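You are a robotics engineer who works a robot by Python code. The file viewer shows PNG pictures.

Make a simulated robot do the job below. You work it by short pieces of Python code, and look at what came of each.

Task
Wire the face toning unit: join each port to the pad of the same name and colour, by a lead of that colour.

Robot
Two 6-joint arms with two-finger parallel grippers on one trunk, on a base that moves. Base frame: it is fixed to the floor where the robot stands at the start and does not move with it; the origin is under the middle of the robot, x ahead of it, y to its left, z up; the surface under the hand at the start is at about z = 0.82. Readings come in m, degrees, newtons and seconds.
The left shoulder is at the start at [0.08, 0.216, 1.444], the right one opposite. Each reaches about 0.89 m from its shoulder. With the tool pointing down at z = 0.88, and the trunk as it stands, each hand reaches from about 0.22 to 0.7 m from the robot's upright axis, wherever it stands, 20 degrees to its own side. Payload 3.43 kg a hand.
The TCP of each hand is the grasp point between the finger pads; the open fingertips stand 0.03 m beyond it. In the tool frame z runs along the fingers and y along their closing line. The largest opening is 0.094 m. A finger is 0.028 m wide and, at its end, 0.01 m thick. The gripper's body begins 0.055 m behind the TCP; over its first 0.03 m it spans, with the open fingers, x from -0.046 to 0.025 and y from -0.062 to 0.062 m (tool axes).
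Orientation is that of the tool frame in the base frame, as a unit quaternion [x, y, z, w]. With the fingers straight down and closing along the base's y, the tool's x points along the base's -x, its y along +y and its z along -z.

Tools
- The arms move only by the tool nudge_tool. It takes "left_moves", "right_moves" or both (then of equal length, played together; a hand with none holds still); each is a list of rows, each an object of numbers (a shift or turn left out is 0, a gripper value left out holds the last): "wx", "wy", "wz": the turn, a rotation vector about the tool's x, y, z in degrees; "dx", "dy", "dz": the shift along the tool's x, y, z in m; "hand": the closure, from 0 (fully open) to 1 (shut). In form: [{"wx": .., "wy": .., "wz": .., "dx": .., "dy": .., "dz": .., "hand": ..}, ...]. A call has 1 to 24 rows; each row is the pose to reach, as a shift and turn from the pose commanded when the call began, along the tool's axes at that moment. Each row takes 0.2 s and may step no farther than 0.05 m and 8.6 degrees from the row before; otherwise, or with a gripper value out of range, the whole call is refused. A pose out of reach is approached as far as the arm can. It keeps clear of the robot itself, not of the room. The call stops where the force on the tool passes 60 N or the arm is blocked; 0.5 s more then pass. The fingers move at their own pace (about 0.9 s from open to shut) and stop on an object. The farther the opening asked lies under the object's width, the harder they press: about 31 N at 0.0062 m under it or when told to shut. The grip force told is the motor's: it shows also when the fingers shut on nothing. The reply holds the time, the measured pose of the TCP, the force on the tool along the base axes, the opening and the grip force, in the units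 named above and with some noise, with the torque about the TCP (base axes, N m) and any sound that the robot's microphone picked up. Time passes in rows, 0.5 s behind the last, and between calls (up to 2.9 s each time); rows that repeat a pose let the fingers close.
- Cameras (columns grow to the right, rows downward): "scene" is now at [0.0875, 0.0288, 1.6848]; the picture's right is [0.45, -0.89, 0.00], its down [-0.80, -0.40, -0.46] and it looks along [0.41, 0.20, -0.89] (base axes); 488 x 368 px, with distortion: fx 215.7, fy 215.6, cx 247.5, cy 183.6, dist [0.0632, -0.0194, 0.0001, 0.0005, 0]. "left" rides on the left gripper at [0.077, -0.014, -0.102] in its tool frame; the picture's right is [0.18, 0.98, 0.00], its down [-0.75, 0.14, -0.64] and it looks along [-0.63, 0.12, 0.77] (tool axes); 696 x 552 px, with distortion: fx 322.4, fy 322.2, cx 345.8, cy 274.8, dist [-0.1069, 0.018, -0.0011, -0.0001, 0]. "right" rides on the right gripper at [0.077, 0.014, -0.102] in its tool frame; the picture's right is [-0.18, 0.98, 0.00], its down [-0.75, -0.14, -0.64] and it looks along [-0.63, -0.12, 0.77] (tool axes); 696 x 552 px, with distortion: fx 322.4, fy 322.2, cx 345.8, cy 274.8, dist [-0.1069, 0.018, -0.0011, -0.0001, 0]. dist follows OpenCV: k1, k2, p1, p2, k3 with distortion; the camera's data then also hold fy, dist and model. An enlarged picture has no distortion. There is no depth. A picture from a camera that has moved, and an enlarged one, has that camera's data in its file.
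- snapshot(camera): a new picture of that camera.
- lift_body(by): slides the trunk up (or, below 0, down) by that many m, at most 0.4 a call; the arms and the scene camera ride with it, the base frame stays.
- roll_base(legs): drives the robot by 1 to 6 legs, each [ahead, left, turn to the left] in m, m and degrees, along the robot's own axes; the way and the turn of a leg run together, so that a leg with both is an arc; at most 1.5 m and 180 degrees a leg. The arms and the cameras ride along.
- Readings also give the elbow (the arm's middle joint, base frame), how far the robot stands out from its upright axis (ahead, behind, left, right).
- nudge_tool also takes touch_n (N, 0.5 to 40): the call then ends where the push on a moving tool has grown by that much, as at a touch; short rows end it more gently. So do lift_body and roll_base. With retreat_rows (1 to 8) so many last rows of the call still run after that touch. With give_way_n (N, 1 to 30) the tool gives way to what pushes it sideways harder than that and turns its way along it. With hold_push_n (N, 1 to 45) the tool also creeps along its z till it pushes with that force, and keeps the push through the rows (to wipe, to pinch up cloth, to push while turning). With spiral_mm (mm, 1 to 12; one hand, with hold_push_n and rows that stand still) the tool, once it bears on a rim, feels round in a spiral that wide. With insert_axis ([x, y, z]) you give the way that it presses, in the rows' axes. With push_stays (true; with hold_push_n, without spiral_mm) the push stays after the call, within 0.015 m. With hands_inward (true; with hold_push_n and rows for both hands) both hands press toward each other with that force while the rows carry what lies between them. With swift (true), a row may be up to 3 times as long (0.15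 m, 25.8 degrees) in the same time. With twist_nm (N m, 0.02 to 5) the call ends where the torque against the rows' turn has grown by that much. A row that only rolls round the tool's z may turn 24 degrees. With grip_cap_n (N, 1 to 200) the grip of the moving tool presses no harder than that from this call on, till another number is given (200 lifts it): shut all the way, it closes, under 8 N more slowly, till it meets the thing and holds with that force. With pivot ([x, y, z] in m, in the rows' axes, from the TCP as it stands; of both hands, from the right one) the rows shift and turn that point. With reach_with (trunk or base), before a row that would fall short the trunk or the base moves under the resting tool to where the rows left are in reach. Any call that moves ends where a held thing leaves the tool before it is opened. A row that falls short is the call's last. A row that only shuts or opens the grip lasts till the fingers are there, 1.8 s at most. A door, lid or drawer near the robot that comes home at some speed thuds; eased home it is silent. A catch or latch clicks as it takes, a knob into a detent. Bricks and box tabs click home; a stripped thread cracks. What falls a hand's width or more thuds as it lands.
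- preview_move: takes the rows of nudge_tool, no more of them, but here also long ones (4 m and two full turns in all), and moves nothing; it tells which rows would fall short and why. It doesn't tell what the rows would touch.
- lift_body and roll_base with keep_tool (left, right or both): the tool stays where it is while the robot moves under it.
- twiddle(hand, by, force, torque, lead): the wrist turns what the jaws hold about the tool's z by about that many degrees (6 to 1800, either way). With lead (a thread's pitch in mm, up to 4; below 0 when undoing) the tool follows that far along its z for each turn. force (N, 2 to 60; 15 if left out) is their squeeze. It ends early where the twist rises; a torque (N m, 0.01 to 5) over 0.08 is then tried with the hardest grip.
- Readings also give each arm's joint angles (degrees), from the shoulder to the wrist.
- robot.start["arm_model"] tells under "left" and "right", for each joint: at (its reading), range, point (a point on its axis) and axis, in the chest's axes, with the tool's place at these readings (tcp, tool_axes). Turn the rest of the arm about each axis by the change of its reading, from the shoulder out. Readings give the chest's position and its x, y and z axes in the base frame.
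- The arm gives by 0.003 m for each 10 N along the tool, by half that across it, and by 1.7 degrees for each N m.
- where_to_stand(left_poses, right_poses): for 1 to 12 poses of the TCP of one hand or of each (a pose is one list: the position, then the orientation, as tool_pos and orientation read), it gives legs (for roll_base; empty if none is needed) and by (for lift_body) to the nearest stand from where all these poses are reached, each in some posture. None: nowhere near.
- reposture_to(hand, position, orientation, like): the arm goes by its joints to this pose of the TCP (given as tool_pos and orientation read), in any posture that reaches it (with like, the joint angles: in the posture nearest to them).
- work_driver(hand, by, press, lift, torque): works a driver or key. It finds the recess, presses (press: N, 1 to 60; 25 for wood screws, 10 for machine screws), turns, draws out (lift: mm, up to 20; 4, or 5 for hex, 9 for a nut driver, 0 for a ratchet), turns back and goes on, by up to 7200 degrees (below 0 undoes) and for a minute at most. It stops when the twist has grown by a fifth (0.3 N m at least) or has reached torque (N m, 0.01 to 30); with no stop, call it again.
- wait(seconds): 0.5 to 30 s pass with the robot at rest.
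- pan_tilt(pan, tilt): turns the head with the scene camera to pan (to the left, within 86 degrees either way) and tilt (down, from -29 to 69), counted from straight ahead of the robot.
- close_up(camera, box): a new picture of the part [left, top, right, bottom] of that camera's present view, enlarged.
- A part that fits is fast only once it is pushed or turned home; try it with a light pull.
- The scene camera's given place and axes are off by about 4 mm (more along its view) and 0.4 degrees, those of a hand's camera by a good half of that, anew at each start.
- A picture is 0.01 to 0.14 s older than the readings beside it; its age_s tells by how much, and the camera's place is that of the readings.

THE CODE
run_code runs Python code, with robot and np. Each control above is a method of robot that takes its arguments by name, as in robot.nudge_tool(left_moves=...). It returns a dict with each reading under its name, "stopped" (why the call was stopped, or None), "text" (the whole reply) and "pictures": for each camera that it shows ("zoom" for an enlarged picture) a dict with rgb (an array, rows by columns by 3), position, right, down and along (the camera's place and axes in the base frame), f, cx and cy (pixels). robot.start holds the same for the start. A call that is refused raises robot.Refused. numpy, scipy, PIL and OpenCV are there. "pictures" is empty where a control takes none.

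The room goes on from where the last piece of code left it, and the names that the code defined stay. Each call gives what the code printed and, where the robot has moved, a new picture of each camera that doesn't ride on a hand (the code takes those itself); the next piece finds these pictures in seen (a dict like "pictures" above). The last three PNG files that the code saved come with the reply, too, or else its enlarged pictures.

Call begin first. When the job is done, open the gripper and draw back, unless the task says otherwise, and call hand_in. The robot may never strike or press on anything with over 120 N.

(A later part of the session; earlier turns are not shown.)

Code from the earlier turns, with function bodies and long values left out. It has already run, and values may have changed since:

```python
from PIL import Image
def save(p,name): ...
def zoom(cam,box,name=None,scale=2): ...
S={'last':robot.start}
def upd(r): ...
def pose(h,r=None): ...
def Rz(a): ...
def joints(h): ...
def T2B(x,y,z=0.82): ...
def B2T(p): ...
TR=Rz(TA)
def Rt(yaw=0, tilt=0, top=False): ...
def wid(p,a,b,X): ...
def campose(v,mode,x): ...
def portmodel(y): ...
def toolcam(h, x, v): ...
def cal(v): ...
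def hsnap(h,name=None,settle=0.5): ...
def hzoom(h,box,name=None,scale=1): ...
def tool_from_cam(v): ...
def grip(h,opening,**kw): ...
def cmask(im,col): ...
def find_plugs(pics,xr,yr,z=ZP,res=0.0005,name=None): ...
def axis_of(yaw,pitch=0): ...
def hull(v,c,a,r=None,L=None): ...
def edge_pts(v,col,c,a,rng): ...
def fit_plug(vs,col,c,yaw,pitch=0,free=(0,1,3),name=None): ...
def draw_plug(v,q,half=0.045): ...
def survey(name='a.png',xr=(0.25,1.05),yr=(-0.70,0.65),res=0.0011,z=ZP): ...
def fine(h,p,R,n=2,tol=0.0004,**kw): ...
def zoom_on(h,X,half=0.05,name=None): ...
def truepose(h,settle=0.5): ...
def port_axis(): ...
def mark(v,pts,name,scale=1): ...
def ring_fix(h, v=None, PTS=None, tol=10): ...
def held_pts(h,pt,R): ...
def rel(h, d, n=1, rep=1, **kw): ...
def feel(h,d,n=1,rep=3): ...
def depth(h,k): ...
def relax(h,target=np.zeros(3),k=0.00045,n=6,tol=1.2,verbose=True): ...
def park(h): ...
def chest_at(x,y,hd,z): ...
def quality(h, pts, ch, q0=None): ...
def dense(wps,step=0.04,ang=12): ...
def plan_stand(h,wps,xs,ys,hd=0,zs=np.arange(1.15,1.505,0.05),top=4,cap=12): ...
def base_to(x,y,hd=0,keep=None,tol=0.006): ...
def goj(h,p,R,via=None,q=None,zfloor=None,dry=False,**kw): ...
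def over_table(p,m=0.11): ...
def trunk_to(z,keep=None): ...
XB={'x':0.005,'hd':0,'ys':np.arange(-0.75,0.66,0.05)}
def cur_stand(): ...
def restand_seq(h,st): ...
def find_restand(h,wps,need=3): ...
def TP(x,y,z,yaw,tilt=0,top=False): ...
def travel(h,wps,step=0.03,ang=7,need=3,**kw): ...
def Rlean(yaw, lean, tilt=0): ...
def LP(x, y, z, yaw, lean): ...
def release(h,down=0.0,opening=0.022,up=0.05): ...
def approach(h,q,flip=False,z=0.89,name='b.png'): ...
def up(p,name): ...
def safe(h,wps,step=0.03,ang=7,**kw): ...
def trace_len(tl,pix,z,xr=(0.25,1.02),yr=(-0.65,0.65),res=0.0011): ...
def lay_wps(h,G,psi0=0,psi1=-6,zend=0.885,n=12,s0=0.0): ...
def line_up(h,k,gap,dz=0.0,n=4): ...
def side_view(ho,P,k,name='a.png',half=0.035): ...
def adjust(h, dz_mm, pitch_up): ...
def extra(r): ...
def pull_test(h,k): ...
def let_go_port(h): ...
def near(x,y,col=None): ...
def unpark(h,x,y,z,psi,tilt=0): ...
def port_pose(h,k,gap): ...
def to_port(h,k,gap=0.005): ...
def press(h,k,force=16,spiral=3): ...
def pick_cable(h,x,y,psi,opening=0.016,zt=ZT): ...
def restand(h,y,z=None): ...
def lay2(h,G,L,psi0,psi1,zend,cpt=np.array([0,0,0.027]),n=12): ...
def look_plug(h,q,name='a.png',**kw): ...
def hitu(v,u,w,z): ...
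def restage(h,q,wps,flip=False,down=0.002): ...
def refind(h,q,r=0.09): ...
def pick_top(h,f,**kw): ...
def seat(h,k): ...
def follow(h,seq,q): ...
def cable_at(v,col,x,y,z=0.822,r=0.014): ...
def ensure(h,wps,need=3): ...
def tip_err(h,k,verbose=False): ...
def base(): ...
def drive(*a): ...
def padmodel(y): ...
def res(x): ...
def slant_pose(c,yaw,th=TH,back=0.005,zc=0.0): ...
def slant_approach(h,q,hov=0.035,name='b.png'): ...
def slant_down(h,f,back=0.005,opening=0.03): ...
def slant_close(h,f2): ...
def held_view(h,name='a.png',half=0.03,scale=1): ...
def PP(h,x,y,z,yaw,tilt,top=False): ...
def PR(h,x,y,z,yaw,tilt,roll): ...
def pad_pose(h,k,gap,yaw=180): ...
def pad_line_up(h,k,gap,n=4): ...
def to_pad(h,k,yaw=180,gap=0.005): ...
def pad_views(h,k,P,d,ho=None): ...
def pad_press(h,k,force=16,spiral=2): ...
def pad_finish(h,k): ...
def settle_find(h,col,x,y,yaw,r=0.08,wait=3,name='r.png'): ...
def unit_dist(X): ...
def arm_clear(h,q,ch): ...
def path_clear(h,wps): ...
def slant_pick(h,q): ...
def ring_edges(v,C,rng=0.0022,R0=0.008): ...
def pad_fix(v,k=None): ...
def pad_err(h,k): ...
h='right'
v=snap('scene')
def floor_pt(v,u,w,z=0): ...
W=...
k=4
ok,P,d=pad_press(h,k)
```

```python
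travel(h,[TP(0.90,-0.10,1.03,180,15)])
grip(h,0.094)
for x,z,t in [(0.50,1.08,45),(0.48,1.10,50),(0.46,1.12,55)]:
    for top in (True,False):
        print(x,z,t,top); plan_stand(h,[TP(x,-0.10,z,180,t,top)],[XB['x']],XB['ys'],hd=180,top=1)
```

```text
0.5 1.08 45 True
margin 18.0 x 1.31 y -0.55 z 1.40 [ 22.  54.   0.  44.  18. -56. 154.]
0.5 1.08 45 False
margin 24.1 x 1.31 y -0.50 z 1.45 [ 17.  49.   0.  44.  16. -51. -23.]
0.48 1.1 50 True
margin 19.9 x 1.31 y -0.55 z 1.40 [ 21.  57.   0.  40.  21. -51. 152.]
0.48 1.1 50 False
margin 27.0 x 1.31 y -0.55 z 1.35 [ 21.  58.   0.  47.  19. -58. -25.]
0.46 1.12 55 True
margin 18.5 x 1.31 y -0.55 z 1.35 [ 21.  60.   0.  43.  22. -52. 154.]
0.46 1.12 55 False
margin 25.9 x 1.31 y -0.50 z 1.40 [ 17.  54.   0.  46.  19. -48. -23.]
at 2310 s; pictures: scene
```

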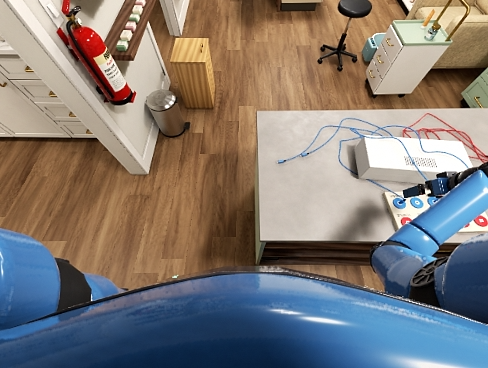

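```python
def TPR(x,y,z,yaw,tilt,roll): return (T2B(x,y,z),Rt(yaw,tilt)@Rz(roll))
W=[TPR(0.78,-0.12,1.10,185,30,60),TPR(0.65,-0.12,1.10,190,40,120),TPR(0.51,-0.10,1.07,200,45,180)]
print(path_clear(h,W))
travel(h,W)
v=hsnap(h); save(v,'a.png') if False else Image.fromarray(np.asarray(v['rgb']).astype(np.uint8)).resize((1044,828),Image.LANCZOS).save('a.png')
print(cur_stand(),joints(h))
```

```text
Traceback (most recent call last):
  File "code155", line 3, in <module>
    print(path_clear(h,W))
          ~~~~~~~~~~^^^^^
  File "code138", line 14, in path_clear
    s=ik_all(h,p,R); q=min(s,key=lambda a:np.abs(a-q).max()); m=min(m,arm_clear(h,q,chest()))
                       ~~~^^^^^^^^^^^^^^^^^^^^^^^^^^^^^^^^^^
ValueError: min() iterable argument is empty
at 2310 s; pictures: none, as the robot has not moved
```

```python
travel(h,W)
v=hsnap(h); Image.fromarray(np.asarray(v['rgb']).astype(np.uint8)).resize((1044,828),Image.LANCZOS).save('a.png')
print(cur_stand(),joints(h))
```

```text
restand y -0.20 z 1.50 margin 11 for 3 of 3 wps
base [  1.3077  -0.1974 180.3   ]
(np.float64(1.307623412241637), np.float64(-0.1974912447617314), 1.4998) [ -6.4  41.6   0.   48.4  12.7 -46.4 161.5]
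at 2329 s; pictures: scene, a.png
```

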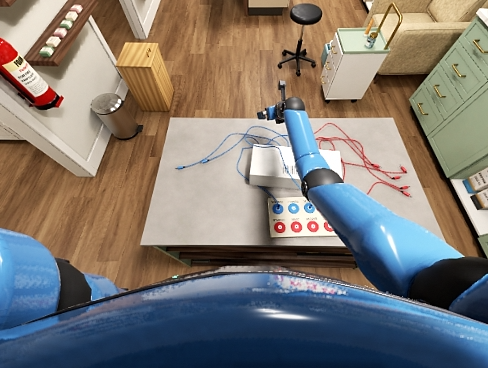

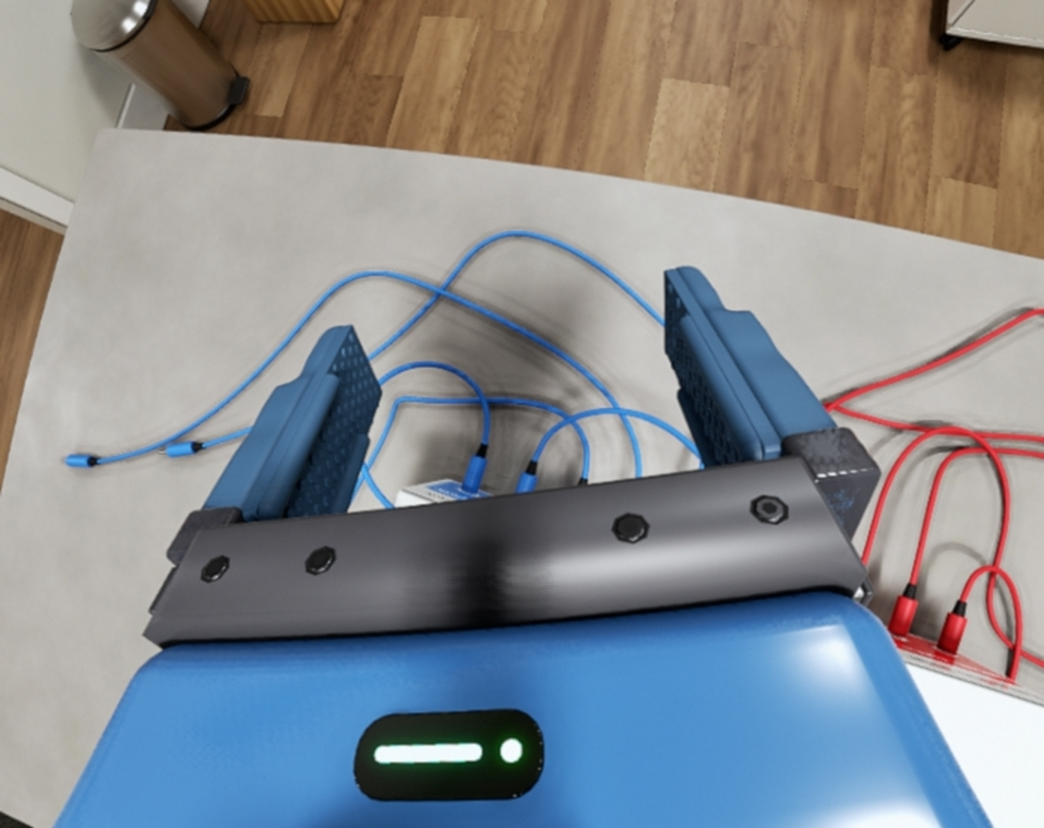

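```python
travel(h,[TPR(0.62,-0.35,1.08,235,50,180)])
q=near(0.639,-0.536,'blue')
slant_pick(h,q)
print(cur_stand(),joints(h))
```

```text
{'col': 'blue', 'c': array([ 0.6387, -0.5358,  0.8257]), 'yaw': np.float64(-79.01811311707628)}
margin 12.2 x 1.31 y -0.45 z 1.15 [  -9.   59.    0.   48.   61. -100.  104.]
clearance at grasp 0.094
restand y -0.40 z 1.20 margin 15 for 1 of 1 wps
base [  1.3194  -0.3961 180.4   ]
restand -0.4999999999999998 1.15 13.104131622662678
base [  1.3125  -0.5019 179.9   ]
clear 0.076
plug blue [ 0.6377 -0.5394  0.8257] yaw -78.0 pitch 0.0 n 62 err 0.20
plug blue [ 0.6382 -0.5393  0.8257] yaw -77.8 pitch 0.0 n 59 err 0.12
touch True corner z 0.8201 F [0.12, 0.2, 0.99] M [-0.01, 0.0, 0.0]
plug in hand [-0.0065  0.0002  0.0316] ahead of corner 5.1 mm
fit 61 0.16
in hand [-0.0065  0.0016  0.0308] [0.5051 0.0021 0.8631] ahead of corner 4.5 mm
open 0.0105 F [-0.29, 0.4, 1.26]
(np.float64(1.3125758971296861), np.float64(-0.501686121269265), 1.1524) [  -5.    56.2    0.    45.5   61.2 -101.8   96.6]
at 2361 s; pictures: scene, b.png
```

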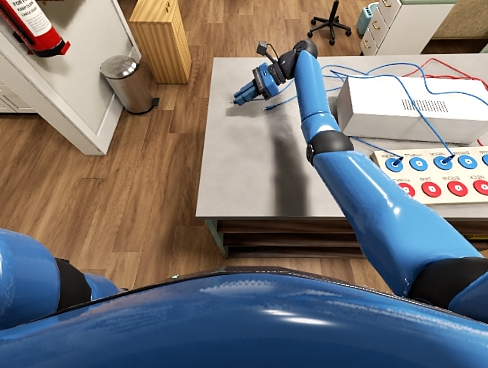

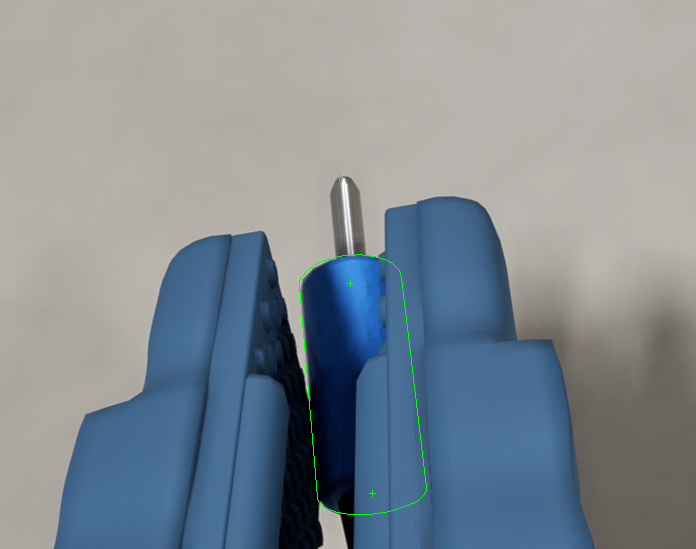

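```python
W1=[PR(h,*w) for w in [(0.61,-0.46,1.0,270,62,180),(0.53,-0.35,1.10,235,72,180),(0.46,-0.22,1.20,205,80,160),(0.47,-0.07,1.29,195,85,130)]]
travel(h,W1,step=0.012,ang=4)
print(cur_stand(),joints(h),S['last'][h+'_wrist_force'])
zoom('scene',[200,80,380,216],'a.png',1.7)
```

```text
(np.float64(1.3125758971296861), np.float64(-0.501686121269265), 1.1524) [ 26.7  76.1   0.   62.1  47.4 -64.7 100.3] [0.1, -0.1, -0.1]
at 2373 s; pictures: scene, a.png
```

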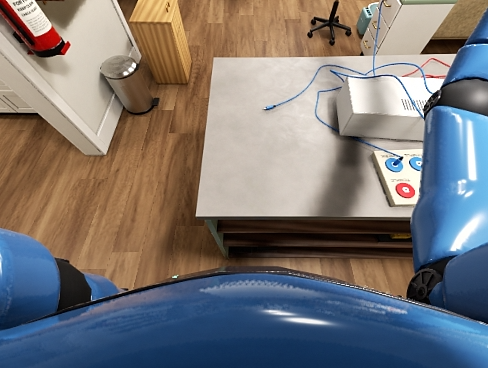

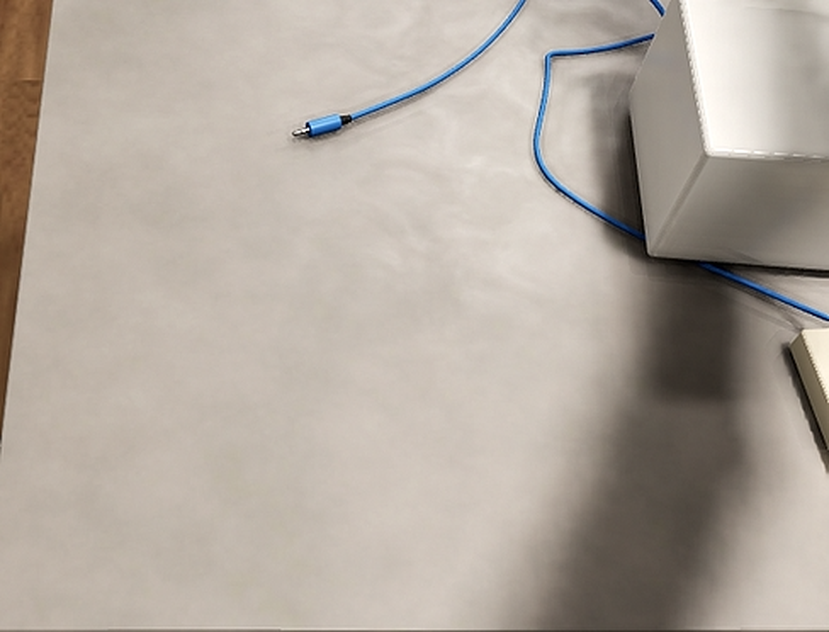

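```python
print(restand(h,-0.35,1.47))
print(cur_stand(),joints(h),S['last'][h+'_wrist_force'])
zoom('scene',[200,80,380,216],'a.png',1.7)
```

```text
base [  1.3173  -0.3471 180.1   ]
True
(np.float64(1.3173159584325906), np.float64(-0.34706926637030944), 1.4682) [ 12.4  37.6   0.   79.1  44.2 -41.6  91.2] [-0.6, -0.5, -0.5]
at 2383 s; pictures: scene, a.png
```

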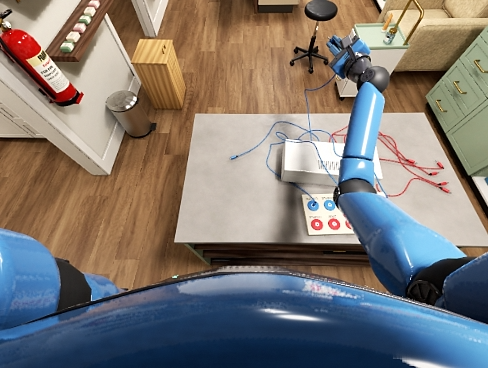

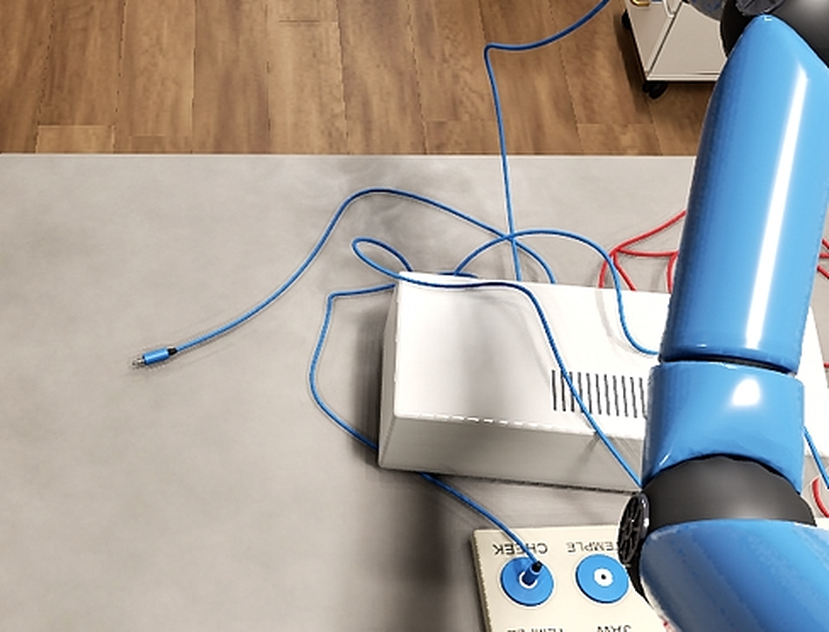

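```python
W2=[PR(h,*w) for w in [(0.55,-0.04,1.33,195,85,110),(0.66,-0.03,1.30,192,82,100)]]
travel(h,W2,step=0.012,ang=4,touch_n=3)
W3=[PR(h,*w) for w in [(0.73,-0.02,1.20,190,65,72),(0.79,-0.005,1.05,185,45,40),(0.857,0.003,0.94,180,30,0)]]
plan_stand(h,[pose(h)]+W3,[XB['x']],XB['ys'],hd=180)
travel(h,W3[:2],step=0.012,ang=4)
print(cur_stand(),joints(h),S['last'][h+'_wrist_force'])
zoom('scene',[220,100,400,236],'a.png',1.7)
```

```text
margin 27.0 x 1.31 y -0.40 z 1.50 [ 30.  15.   0. 115.  49. -61.  64.]
margin 22.6 x 1.31 y -0.35 z 1.50 [ 23.  12.   0. 119.  42. -59.  69.]
margin 28.2 x 1.31 y -0.45 z 1.45 [ 36.  23.   0. 113.  52. -69.  66.]
margin 32.7 x 1.31 y -0.45 z 1.50 [ 36.  19.   0. 109.  55. -64.  59.]
(np.float64(1.3173159584325906), np.float64(-0.34706926637030944), 1.4682) [ 27.   -5.2   0.  121.7  22.8 -76.8  11.2] [-0.6, 0.7, 0.5]
at 2398 s; pictures: scene, a.png
```

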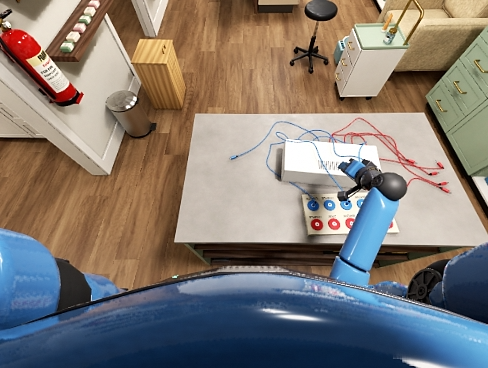

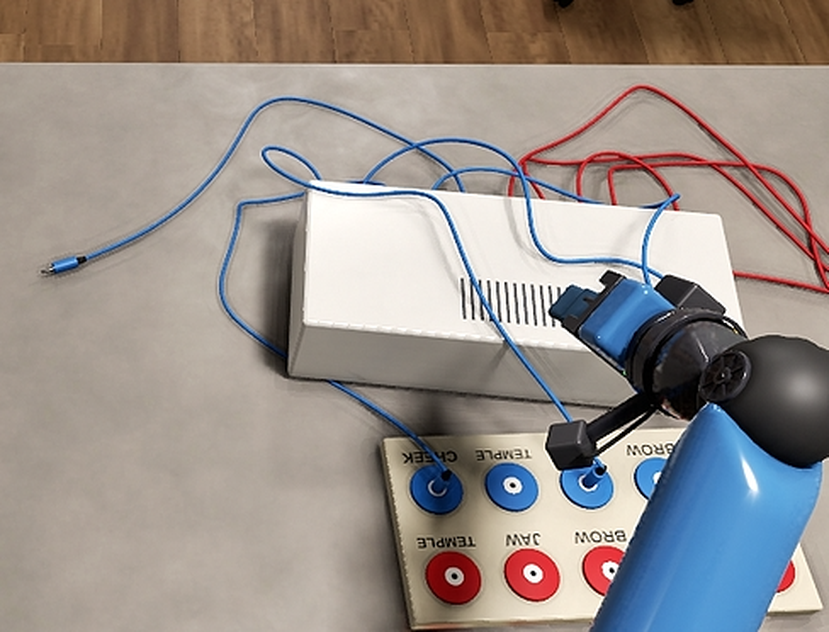

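```python
W=[PR(h,*w) for w in [(0.72,-0.03,1.22,190,68,75),(0.66,-0.06,1.33,192,82,95),(0.64,-0.14,1.36,195,85,100)]]
travel(h,W,step=0.012,ang=4,touch_n=3)
print(cur_stand(),joints(h),S['last'][h+'_wrist_force'])
zoom('scene',[220,80,400,216],'a.png',1.7)
```

```text
(np.float64(1.3173159584325906), np.float64(-0.34706926637030944), 1.4682) [  7.7  19.9   0.  125.9  25.4 -63.5  86.2] [0.7, 0.1, 0.4]
at 2414 s; pictures: scene, a.png
```

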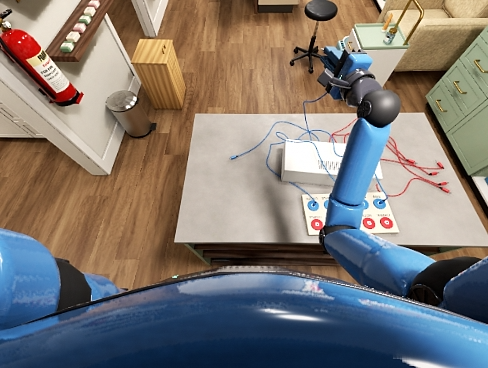

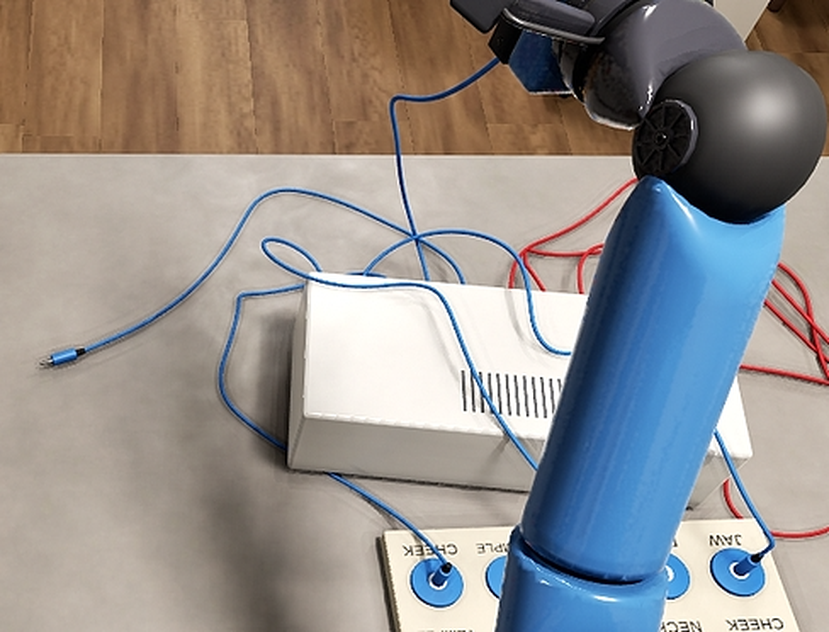

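```python
W=[PR(h,*w) for w in [(0.70,-0.23,1.28,192,75,85),(0.77,-0.27,1.12,188,55,55),(0.81,-0.25,1.02,185,42,30),(0.85,-0.12,0.98,182,32,10)]]
travel(h,W,step=0.012,ang=4)
print(cur_stand(),joints(h),S['last'][h+'_wrist_force'])
zoom('scene',[220,100,400,236],'a.png',1.7)
```

```text
restand y -0.70 z 1.47 margin 16 for 4 of 4 wps
base [  1.3145  -0.7136 180.4   ]
(np.float64(1.3145156883333815), np.float64(-0.7135221125693414), 1.4703) [ 57.   17.    0.   87.3  26.8 -86.9 -45.5] [0.8, -0.5, -0.3]
at 2434 s; pictures: scene, a.png
```

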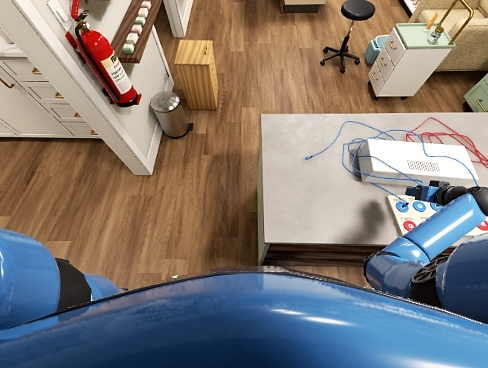

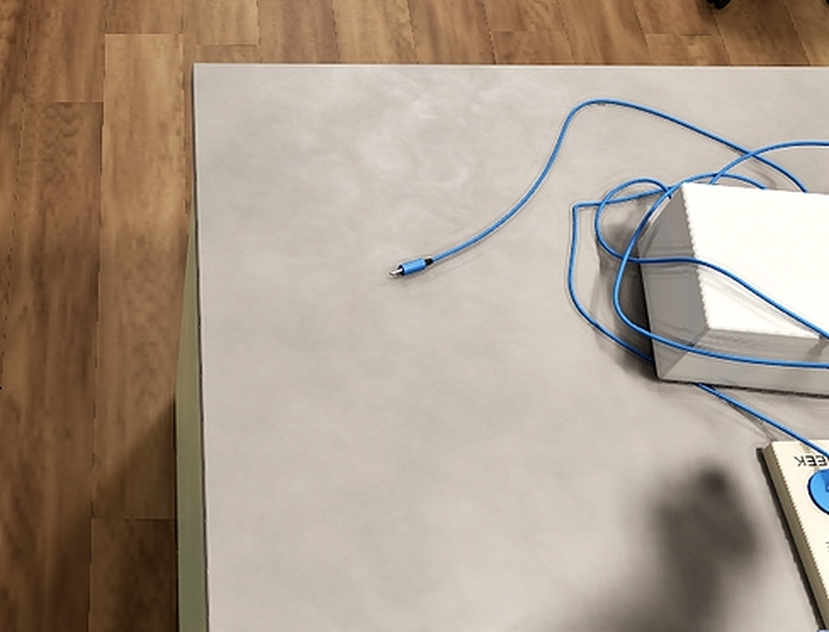

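```python
zoom('scene',[330,115,470,220],'a.png',1.9)
print(B2T(pose(h)[0]))
```

```text
[ 0.8711 -0.1198  1.0021]
at 2434 s; pictures: a.png
```

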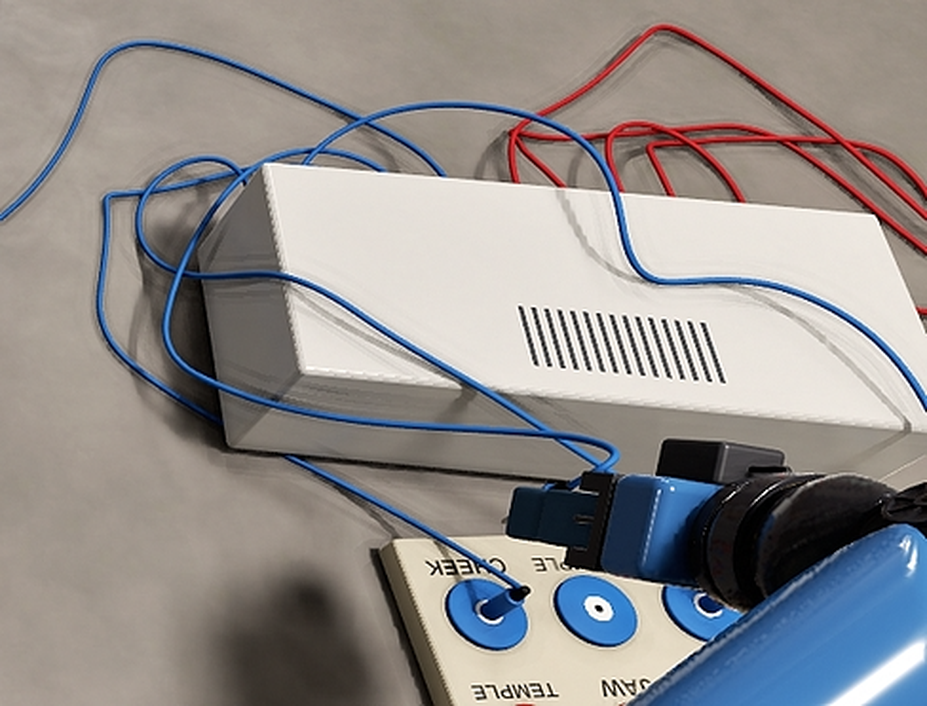

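```python
W=[PR(h,*w) for w in [(0.80,-0.14,1.12,185,45,25),(0.77,-0.08,1.21,188,55,35),(0.80,-0.03,1.15,185,48,25),(0.84,-0.01,1.02,182,35,10)]]
travel(h,W,step=0.012,ang=4,touch_n=3)
print(cur_stand(),joints(h),S['last'][h+'_wrist_force'])
zoom('scene',[330,115,470,220],'a.png',1.9)
```

```text
(np.float64(1.3145156883333815), np.float64(-0.7135221125693414), 1.4703) [ 63.5  33.4   0.   67.1  31.7 -84.9 -53.5] [-0.3, -0.1, -0.4]
at 2453 s; pictures: scene, a.png
```

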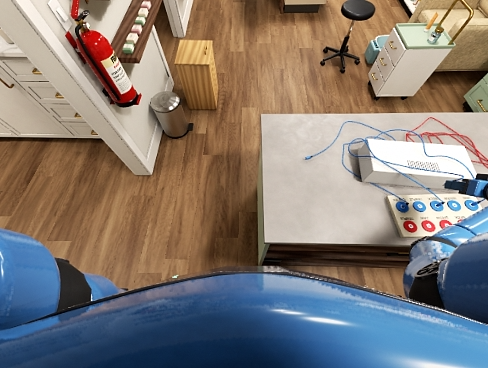

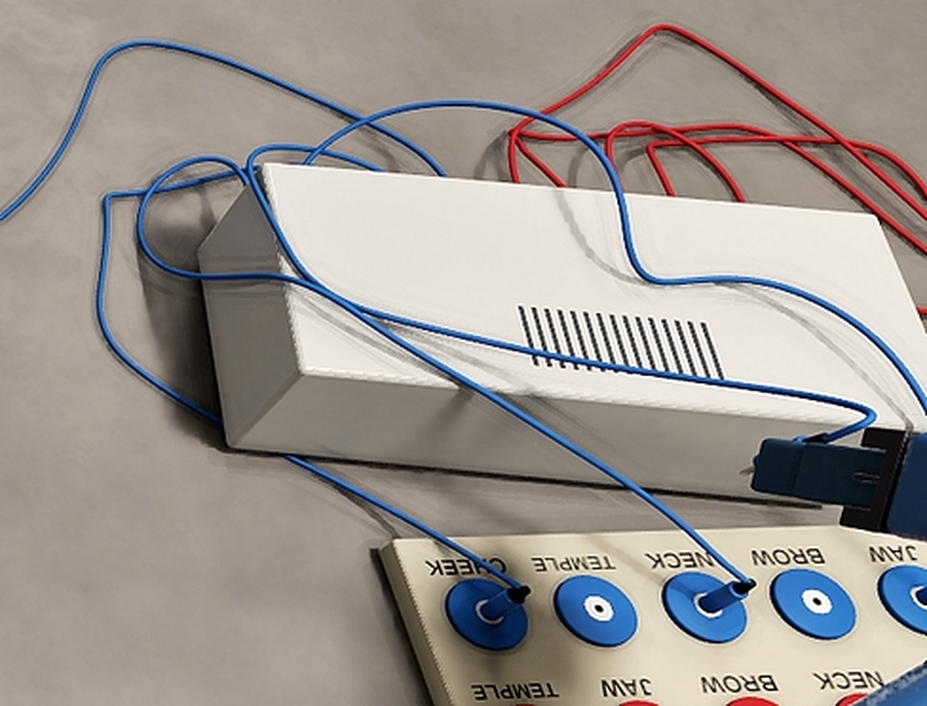

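```python
print(restand(h,-0.42,1.48))
k=3
travel(h,[PR(h,0.857,0.003,0.93,180,30,0)],step=0.012,ang=4)
P,d=to_pad(h,k); pad_views(h,k,P,d)
print(cur_stand(),joints(h),S['last'][h+'_mean force'])
```

```text
base [  1.3187  -0.4124 179.6   ]
True
 tip [ 1.2  0.8 17.4] rings {0: 23, 1: 32, 2: 25, 3: 40, 4: 25, 7: 40, 8: 19} fix [ 1.2 -0.2 -0.1]
 tip [0.8 1.4 5.3] rings {0: 18, 1: 30, 2: 25, 3: 38, 4: 24, 7: 40, 8: 27} fix [-0.1  0.4  0.6]
 tip [-0.3 -0.3  4.9] rings {0: 19, 1: 31, 2: 25, 3: 37, 4: 24, 7: 40, 8: 27} fix [ 0.2 -0.1  0.1]
(np.float64(1.3187277186167443), np.float64(-0.41256168526885395), 1.4784) [ 36.9  -5.3   0.   95.5  19.5 -66.5 -41.3] [-0.6, 0.18, -0.17]
at 2468 s; pictures: scene, a.png
```

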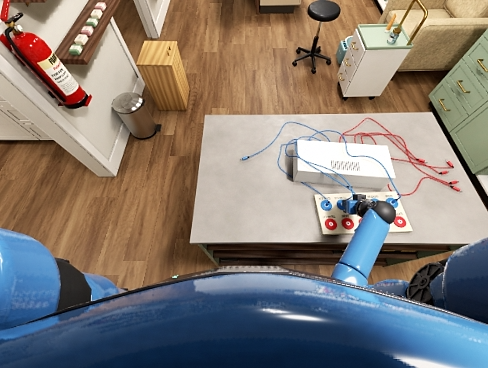

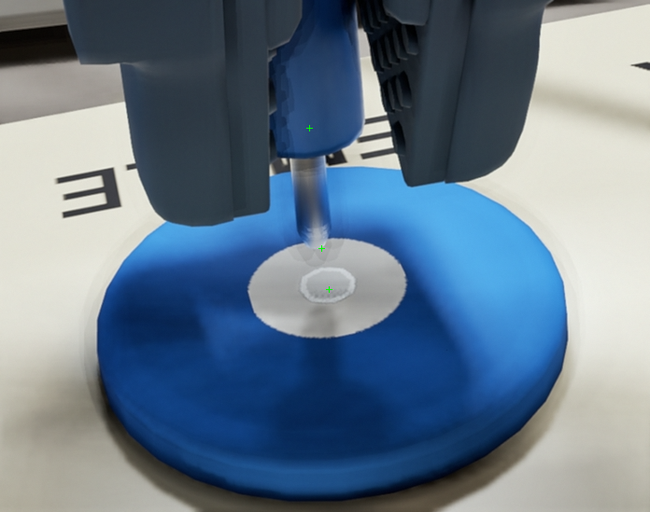

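```python
ok,P,d=pad_press(h,k); pad_views(h,k,P,d); assert ok
pad_finish(h,k)
travel(h,[TP(0.93,0.0,1.03,180,15)])
```

```text
['the right tool went since the first touch: [0.0009, 0.0001, -0.0069]', 'heard: snap', 'stops so far: 1', 'stopped in row 6 (right hand): it sank and bears again, or is held from two sides; the commanded pose is now the measured one'] [1.5, -0.5, 2.7]
depth [ -0.5   0.4 -13.8] {0: 19, 1: 24, 2: 25, 3: 10, 4: 25, 7: 40, 8: 40, 9: 21}
pull 3.7 N, depth 13.8 -> 13.9 []
at 2483 s; pictures: scene, a.png, b.png
```

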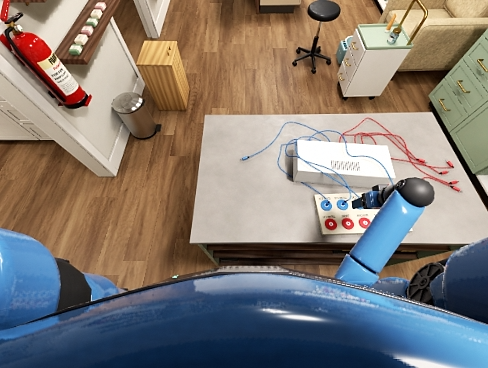

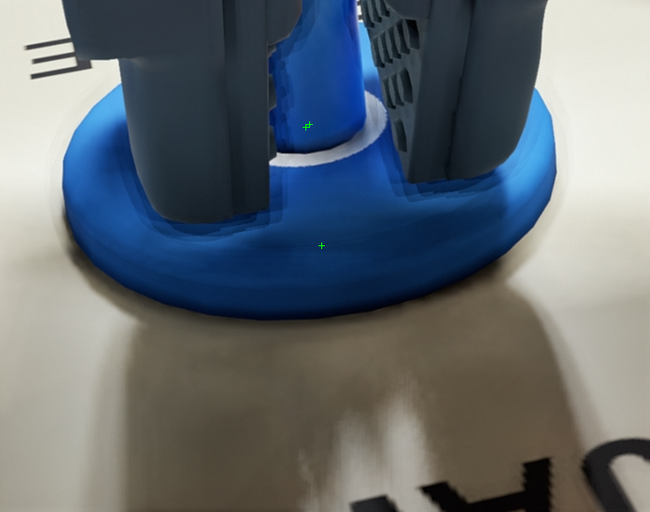

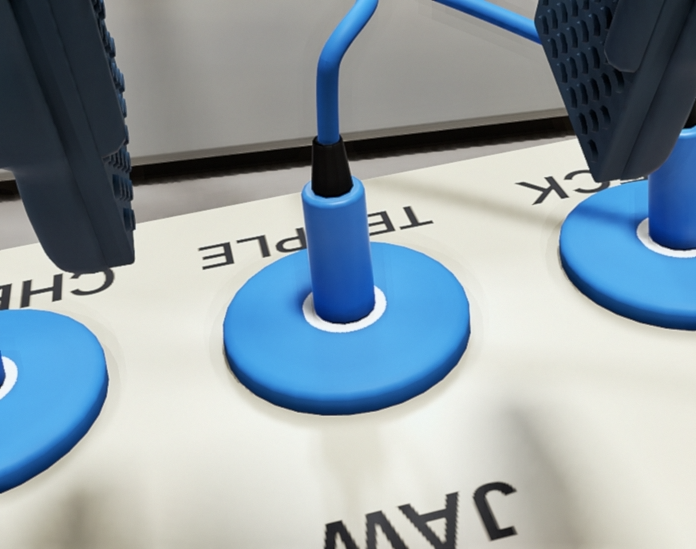

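```python
xr,yr=(0.33,0.85),(-0.6,0.1)
tl=survey('a.png',xr,yr,0.0007)
PLG=find_plugs(tl,xr,yr,res=0.0007)
for o in PLG: print(o)
q=near(0.6,-0.42,'blue')
p,R=slant_pose(q['c'],q['yaw'])
st=plan_stand(h,[(p+[0,0,0.10],R),(p,R)],[XB['x']],XB['ys'],hd=180,cap=25,top=3)
if st: print(arm_clear(h,st[3],chest_at(st[0],st[1],180,st[2])))
```

```text
{'col': 'blue', 'c': array([ 0.84  , -0.0643,  0.8257]), 'yaw': np.float64(112.34064842283416)}
{'col': 'blue', 'c': array([ 0.5991, -0.4184,  0.8257]), 'yaw': np.float64(-70.04350992764134)}
{'col': 'blue', 'c': array([ 0.5991, -0.4184,  0.8257]), 'yaw': np.float64(-70.04350992764134)}
at 2483 s; pictures: a.png
```

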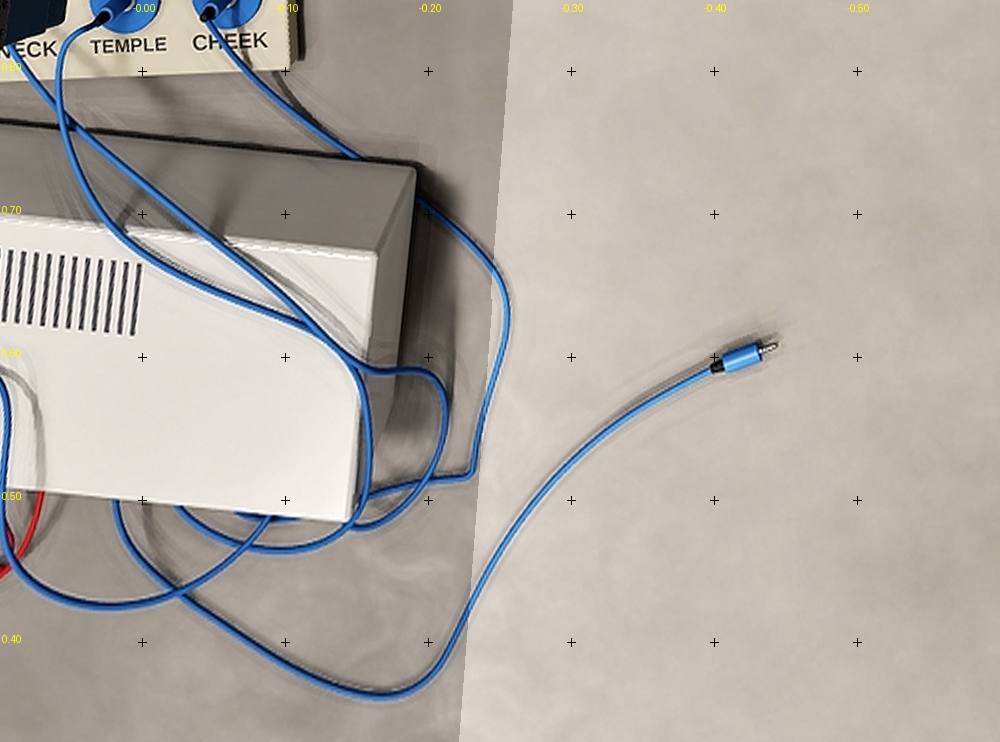

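```python
for psi in (110,290):
    print(psi); plan_stand(h,[TP(0.599,-0.418,0.92,psi),TP(0.599,-0.418,0.849,psi)],[XB['x']],XB['ys'],hd=180,top=2)
for c,yaw in [((0.68,-0.46),-100),((0.70,-0.46),-100),((0.66,-0.46),-100)]:
    p,R=slant_pose(c,yaw); print(c,yaw)
    st=plan_stand(h,[(p+[0,0,0.10],R),(p,R)],[XB['x']],XB['ys'],hd=180,cap=25,top=1)
    if st: print(arm_clear(h,st[3],chest_at(st[0],st[1],180,st[2])))
```

```text
110
margin 11.1 x 1.31 y -0.55 z 1.25 [  -7.   57.    0.   47.   -0. -104.   77.]
margin 10.6 x 1.31 y -0.70 z 1.25 [   6.   57.    0.   48.   -0. -104.   64.]
290
margin 11.1 x 1.31 y -0.55 z 1.25 [  -7.   57.    0.   47.   -0. -104. -103.]
margin 10.6 x 1.31 y -0.70 z 1.25 [   6.   57.    0.   48.   -0. -104. -116.]
(0.68, -0.46) -100
margin 32.7 x 1.31 y -0.40 z 1.30 [ -8.  29.   0.  76.  56. -82. 112.]
0.07556167159768054
(0.7, -0.46) -100
margin 31.2 x 1.31 y -0.40 z 1.35 [ -9.  25.   0.  74.  57. -79. 107.]
0.0793773683433254
(0.66, -0.46) -100
margin 29.6 x 1.31 y -0.40 z 1.30 [ -8.  33.   0.  70.  56. -81. 110.]
0.07228994708329656
at 2483 s; pictures: none, as the robot has not moved
```

```python
travel(h,[TP(0.85,-0.25,1.04,160,5),TP(0.70,-0.42,1.0,125,0)])
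print(restand(h,-0.57,1.25))
f=approach(h,q,flip=True)
print(cur_stand(),joints(h))
```

```text
restand y -0.70 z 1.50 margin 8 for 2 of 2 wps
base [  1.3153  -0.6892 179.8   ]
cannot restand -18.54086167188973
False
restand y -0.65 z 1.35 margin 11 for 1 of 2 wps
base [  1.3185  -0.6549 180.    ]
restand y -0.65 z 1.30 margin 17 for 1 of 1 wps
plug blue [ 0.5987 -0.4218  0.8257] yaw -69.8 pitch 0.0 n 62 err 0.12
(np.float64(1.3185624953535653), np.float64(-0.6547835106712592), 1.2997) [  1.7  54.2   0.   38.3   0.3 -92.5  68.2]
at 2504 s; pictures: scene, b.png
```

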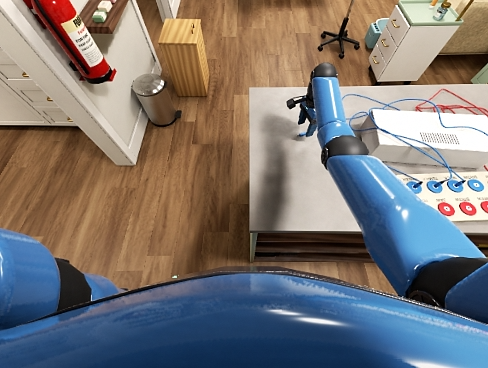

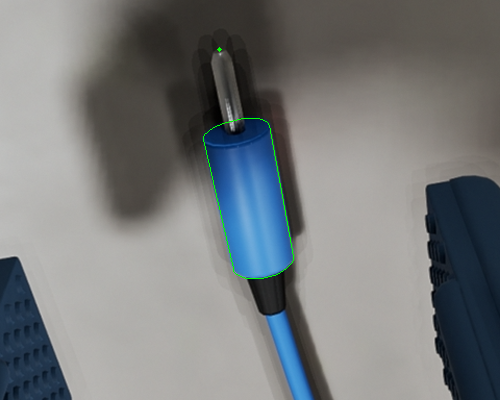

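```python
r=pick_top(h,f,ahead=0.0,flip=True,opening=0.026)
assert r
safe(h,[(pose(h)[0]+[0,0,0.02],None)],step=0.015)
travel(h,[TP(0.64,-0.45,0.875,100),TP(0.68,-0.455,0.87,88),TP(0.68,-0.455,0.853,88)],step=0.015)
release(h,0.002)
q=settle_find(h,'blue',0.68,-0.455,-92)
print(q)
```

```text
touch True z 0.8506 Fz 1.3
in hand c [ 0.0011 -0.0012  0.0249] axis [ 1.0001 -0.0011  0.0022] open 0.0108 g 31.6 F [-0.44, -0.59, 1.08]
restand y -0.65 z 1.40 margin 18 for 2 of 2 wps
 found [ 0.68  -0.455] -79
{'col': 'blue', 'c': array([ 0.6799, -0.4551,  0.8257]), 'yaw': np.float64(-79.18550609501384)}
at 2530 s; pictures: scene, r.png
```

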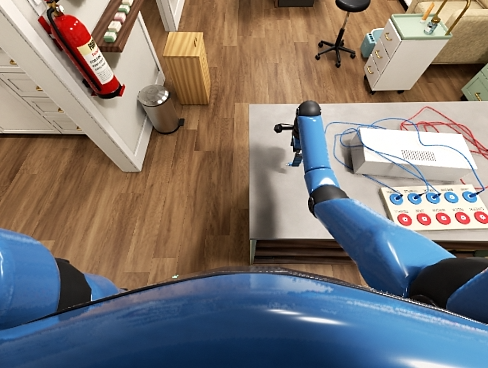

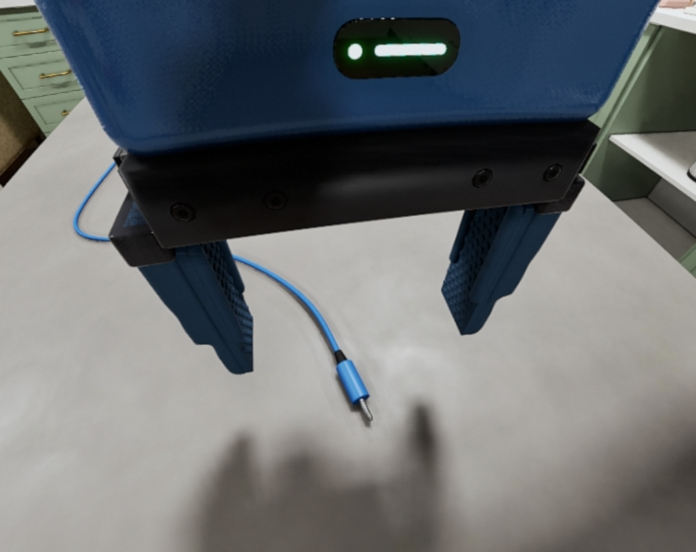

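```python
slant_pick(h,q)
print(cur_stand(),joints(h))
```

```text
margin 19.9 x 1.31 y -0.25 z 1.15 [-21.  56.   0.  53.  59. -92. 112.]
clearance at grasp 0.041
restand y -0.45 z 1.35 margin 17 for 1 of 1 wps
base [  1.3093  -0.4505 180.3   ]
restand -0.44999999999999973 1.25 13.63938977157143
clear 0.011
plug blue [ 0.6808 -0.4583  0.8257] yaw -77.2 pitch 0.0 n 63 err 0.25
plug blue [ 0.6807 -0.4576  0.8257] yaw -77.1 pitch 0.0 n 59 err 0.17
touch True corner z 0.8207 F [-0.01, 0.4, 1.14] M [-0.02, -0.01, 0.01]
plug in hand [-0.0077 -0.0012  0.0308] ahead of corner 3.8 mm
fit 59 0.13
in hand [-0.0067 -0.0008  0.0306] [0.4984 0.0029 0.867 ] ahead of corner 4.2 mm
open 0.0106 F [0.54, 0.0, 1.0]
(np.float64(1.3092661768682843), np.float64(-0.45052191745652825), 1.2508) [  -2.2   44.     0.    51.6   60.6 -102.    89.4]
at 2555 s; pictures: scene, b.png
```

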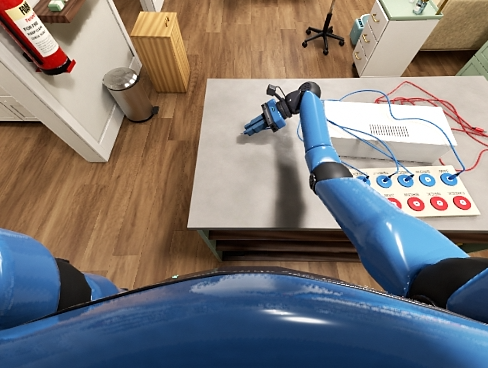

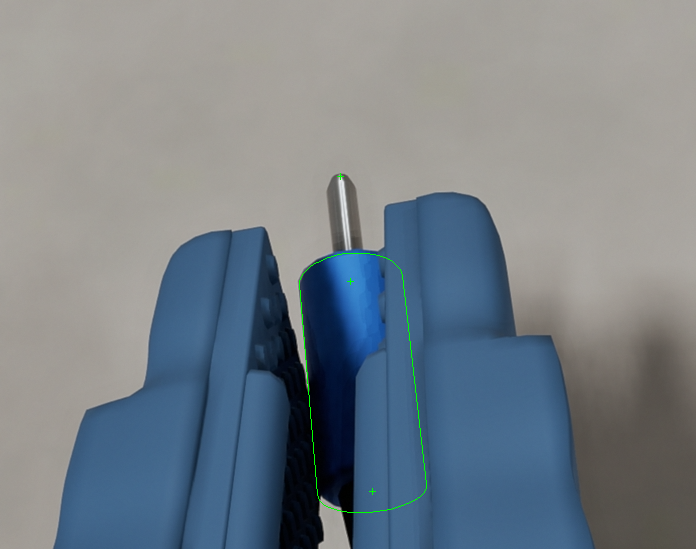

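```python
W1=[PR(h,*w) for w in [(0.64,-0.42,1.02,270,62,180),(0.54,-0.32,1.11,235,72,180),(0.46,-0.19,1.21,205,80,160),(0.48,-0.06,1.30,195,85,130)]]
travel(h,W1,step=0.012,ang=4)
print(restand(h,-0.35,1.47))
print(cur_stand(),joints(h),S['last'][h+'_wrist_force'])
zoom('scene',[200,80,380,216],'a.png',1.7)
```

```text
base [  1.3177  -0.3578 180.1   ]
True
(np.float64(1.3177227166453096), np.float64(-0.3576869190184414), 1.4705) [ 13.8  37.2   0.   81.2  44.2 -43.1  92.2] [0.3, -0.3, 0.1]
at 2574 s; pictures: scene, a.png
```

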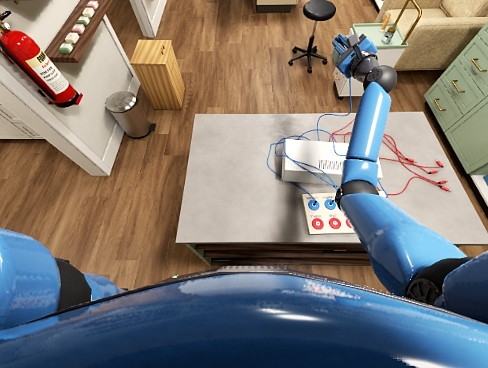

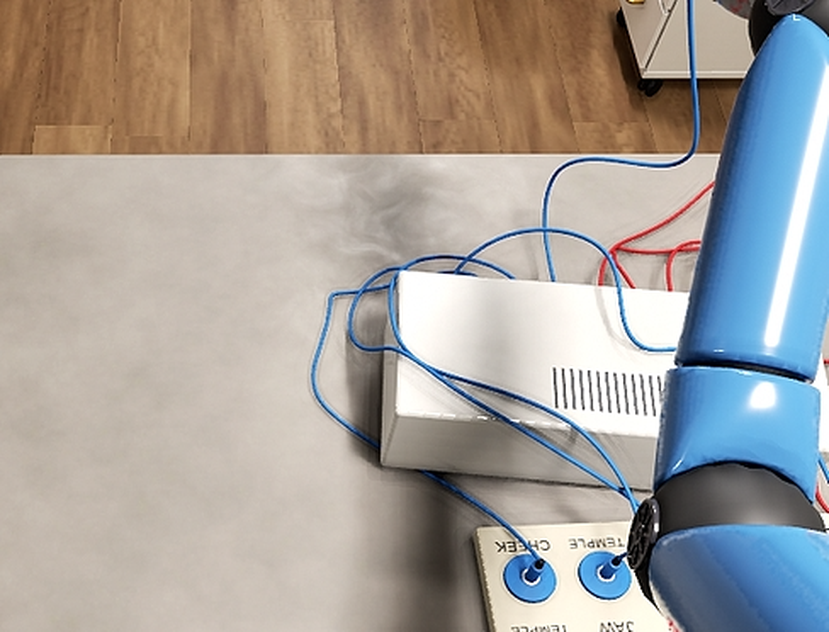

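```python
W2=[PR(h,*w) for w in [(0.55,-0.08,1.35,195,85,110),(0.65,-0.10,1.34,192,82,100)]]
travel(h,W2,step=0.012,ang=4,touch_n=3)
W3=[PR(h,*w) for w in [(0.72,-0.12,1.24,190,68,75),(0.78,-0.08,1.12,187,50,45),(0.82,0.03,1.04,183,38,20)]]
travel(h,W3,step=0.012,ang=4)
print(cur_stand(),joints(h),S['last'][h+'_wrist_force'])
zoom('scene',[250,100,430,236],'a.png',1.7)
```

```text
(np.float64(1.3177227166453096), np.float64(-0.3576869190184414), 1.4705) [ 32.7  -3.    0.  120.7  21.3 -85.8 -10.9] [-0.6, -1.1, -0.1]
at 2590 s; pictures: scene, a.png
```

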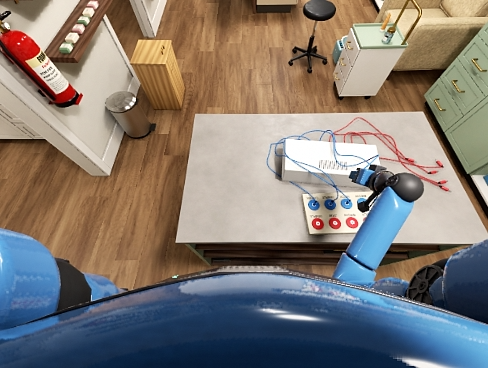

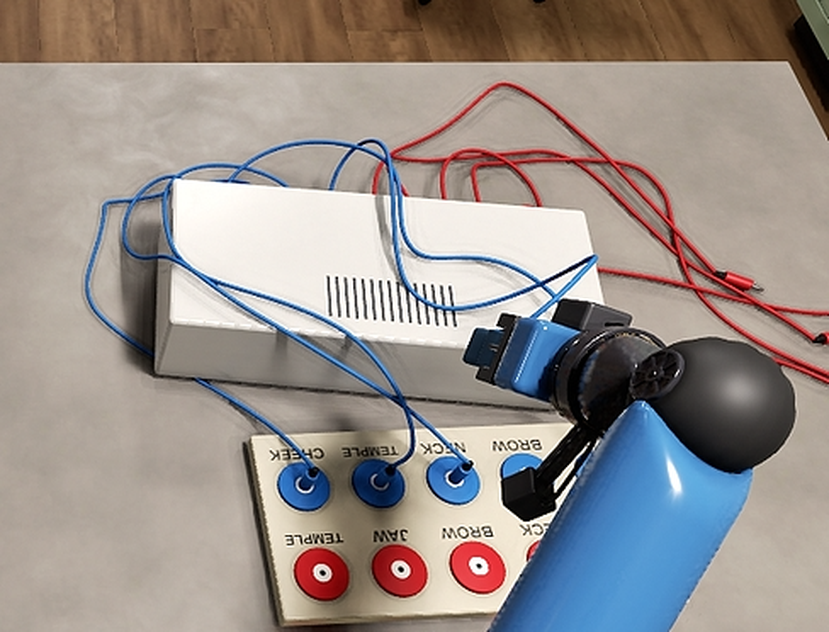

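```python
k=1
travel(h,[PR(h,0.85,0.125,0.97,180,30,0),PR(h,0.8515,0.143,0.93,180,30,0)],step=0.012,ang=4)
P,d=to_pad(h,k); pad_views(h,k,P,d)
print(cur_stand(),joints(h),S['last'][h+'_mean force'])
```

```text
tip [ 0.5  0.5 18.6] rings {0: 25, 1: 40, 2: 24, 3: 25, 5: 40, 6: 17} fix [ 1.5  0.4 -0.6]
 tip [-0.6  0.3  4.9] rings {0: 25, 1: 37, 2: 24, 3: 24, 5: 40, 6: 26} fix [1.3 1.2 0.3]
 tip [ 0.3 -0.6  4.6] rings {0: 24, 1: 37, 2: 25, 3: 25, 5: 40, 6: 28} fix [0.3 1.1 1. ]
 tip [-0.7 -0.7  5.5] rings {0: 24, 1: 38, 2: 24, 3: 24, 5: 40, 6: 26} fix [0.4 0.4 0.8]
(np.float64(1.3177227166453096), np.float64(-0.3576869190184414), 1.4705) [ 46.7   4.4   0.   86.4  23.  -70.9 -50.8] [0.28, -0.14, 0.09]
at 2601 s; pictures: scene, a.png
```

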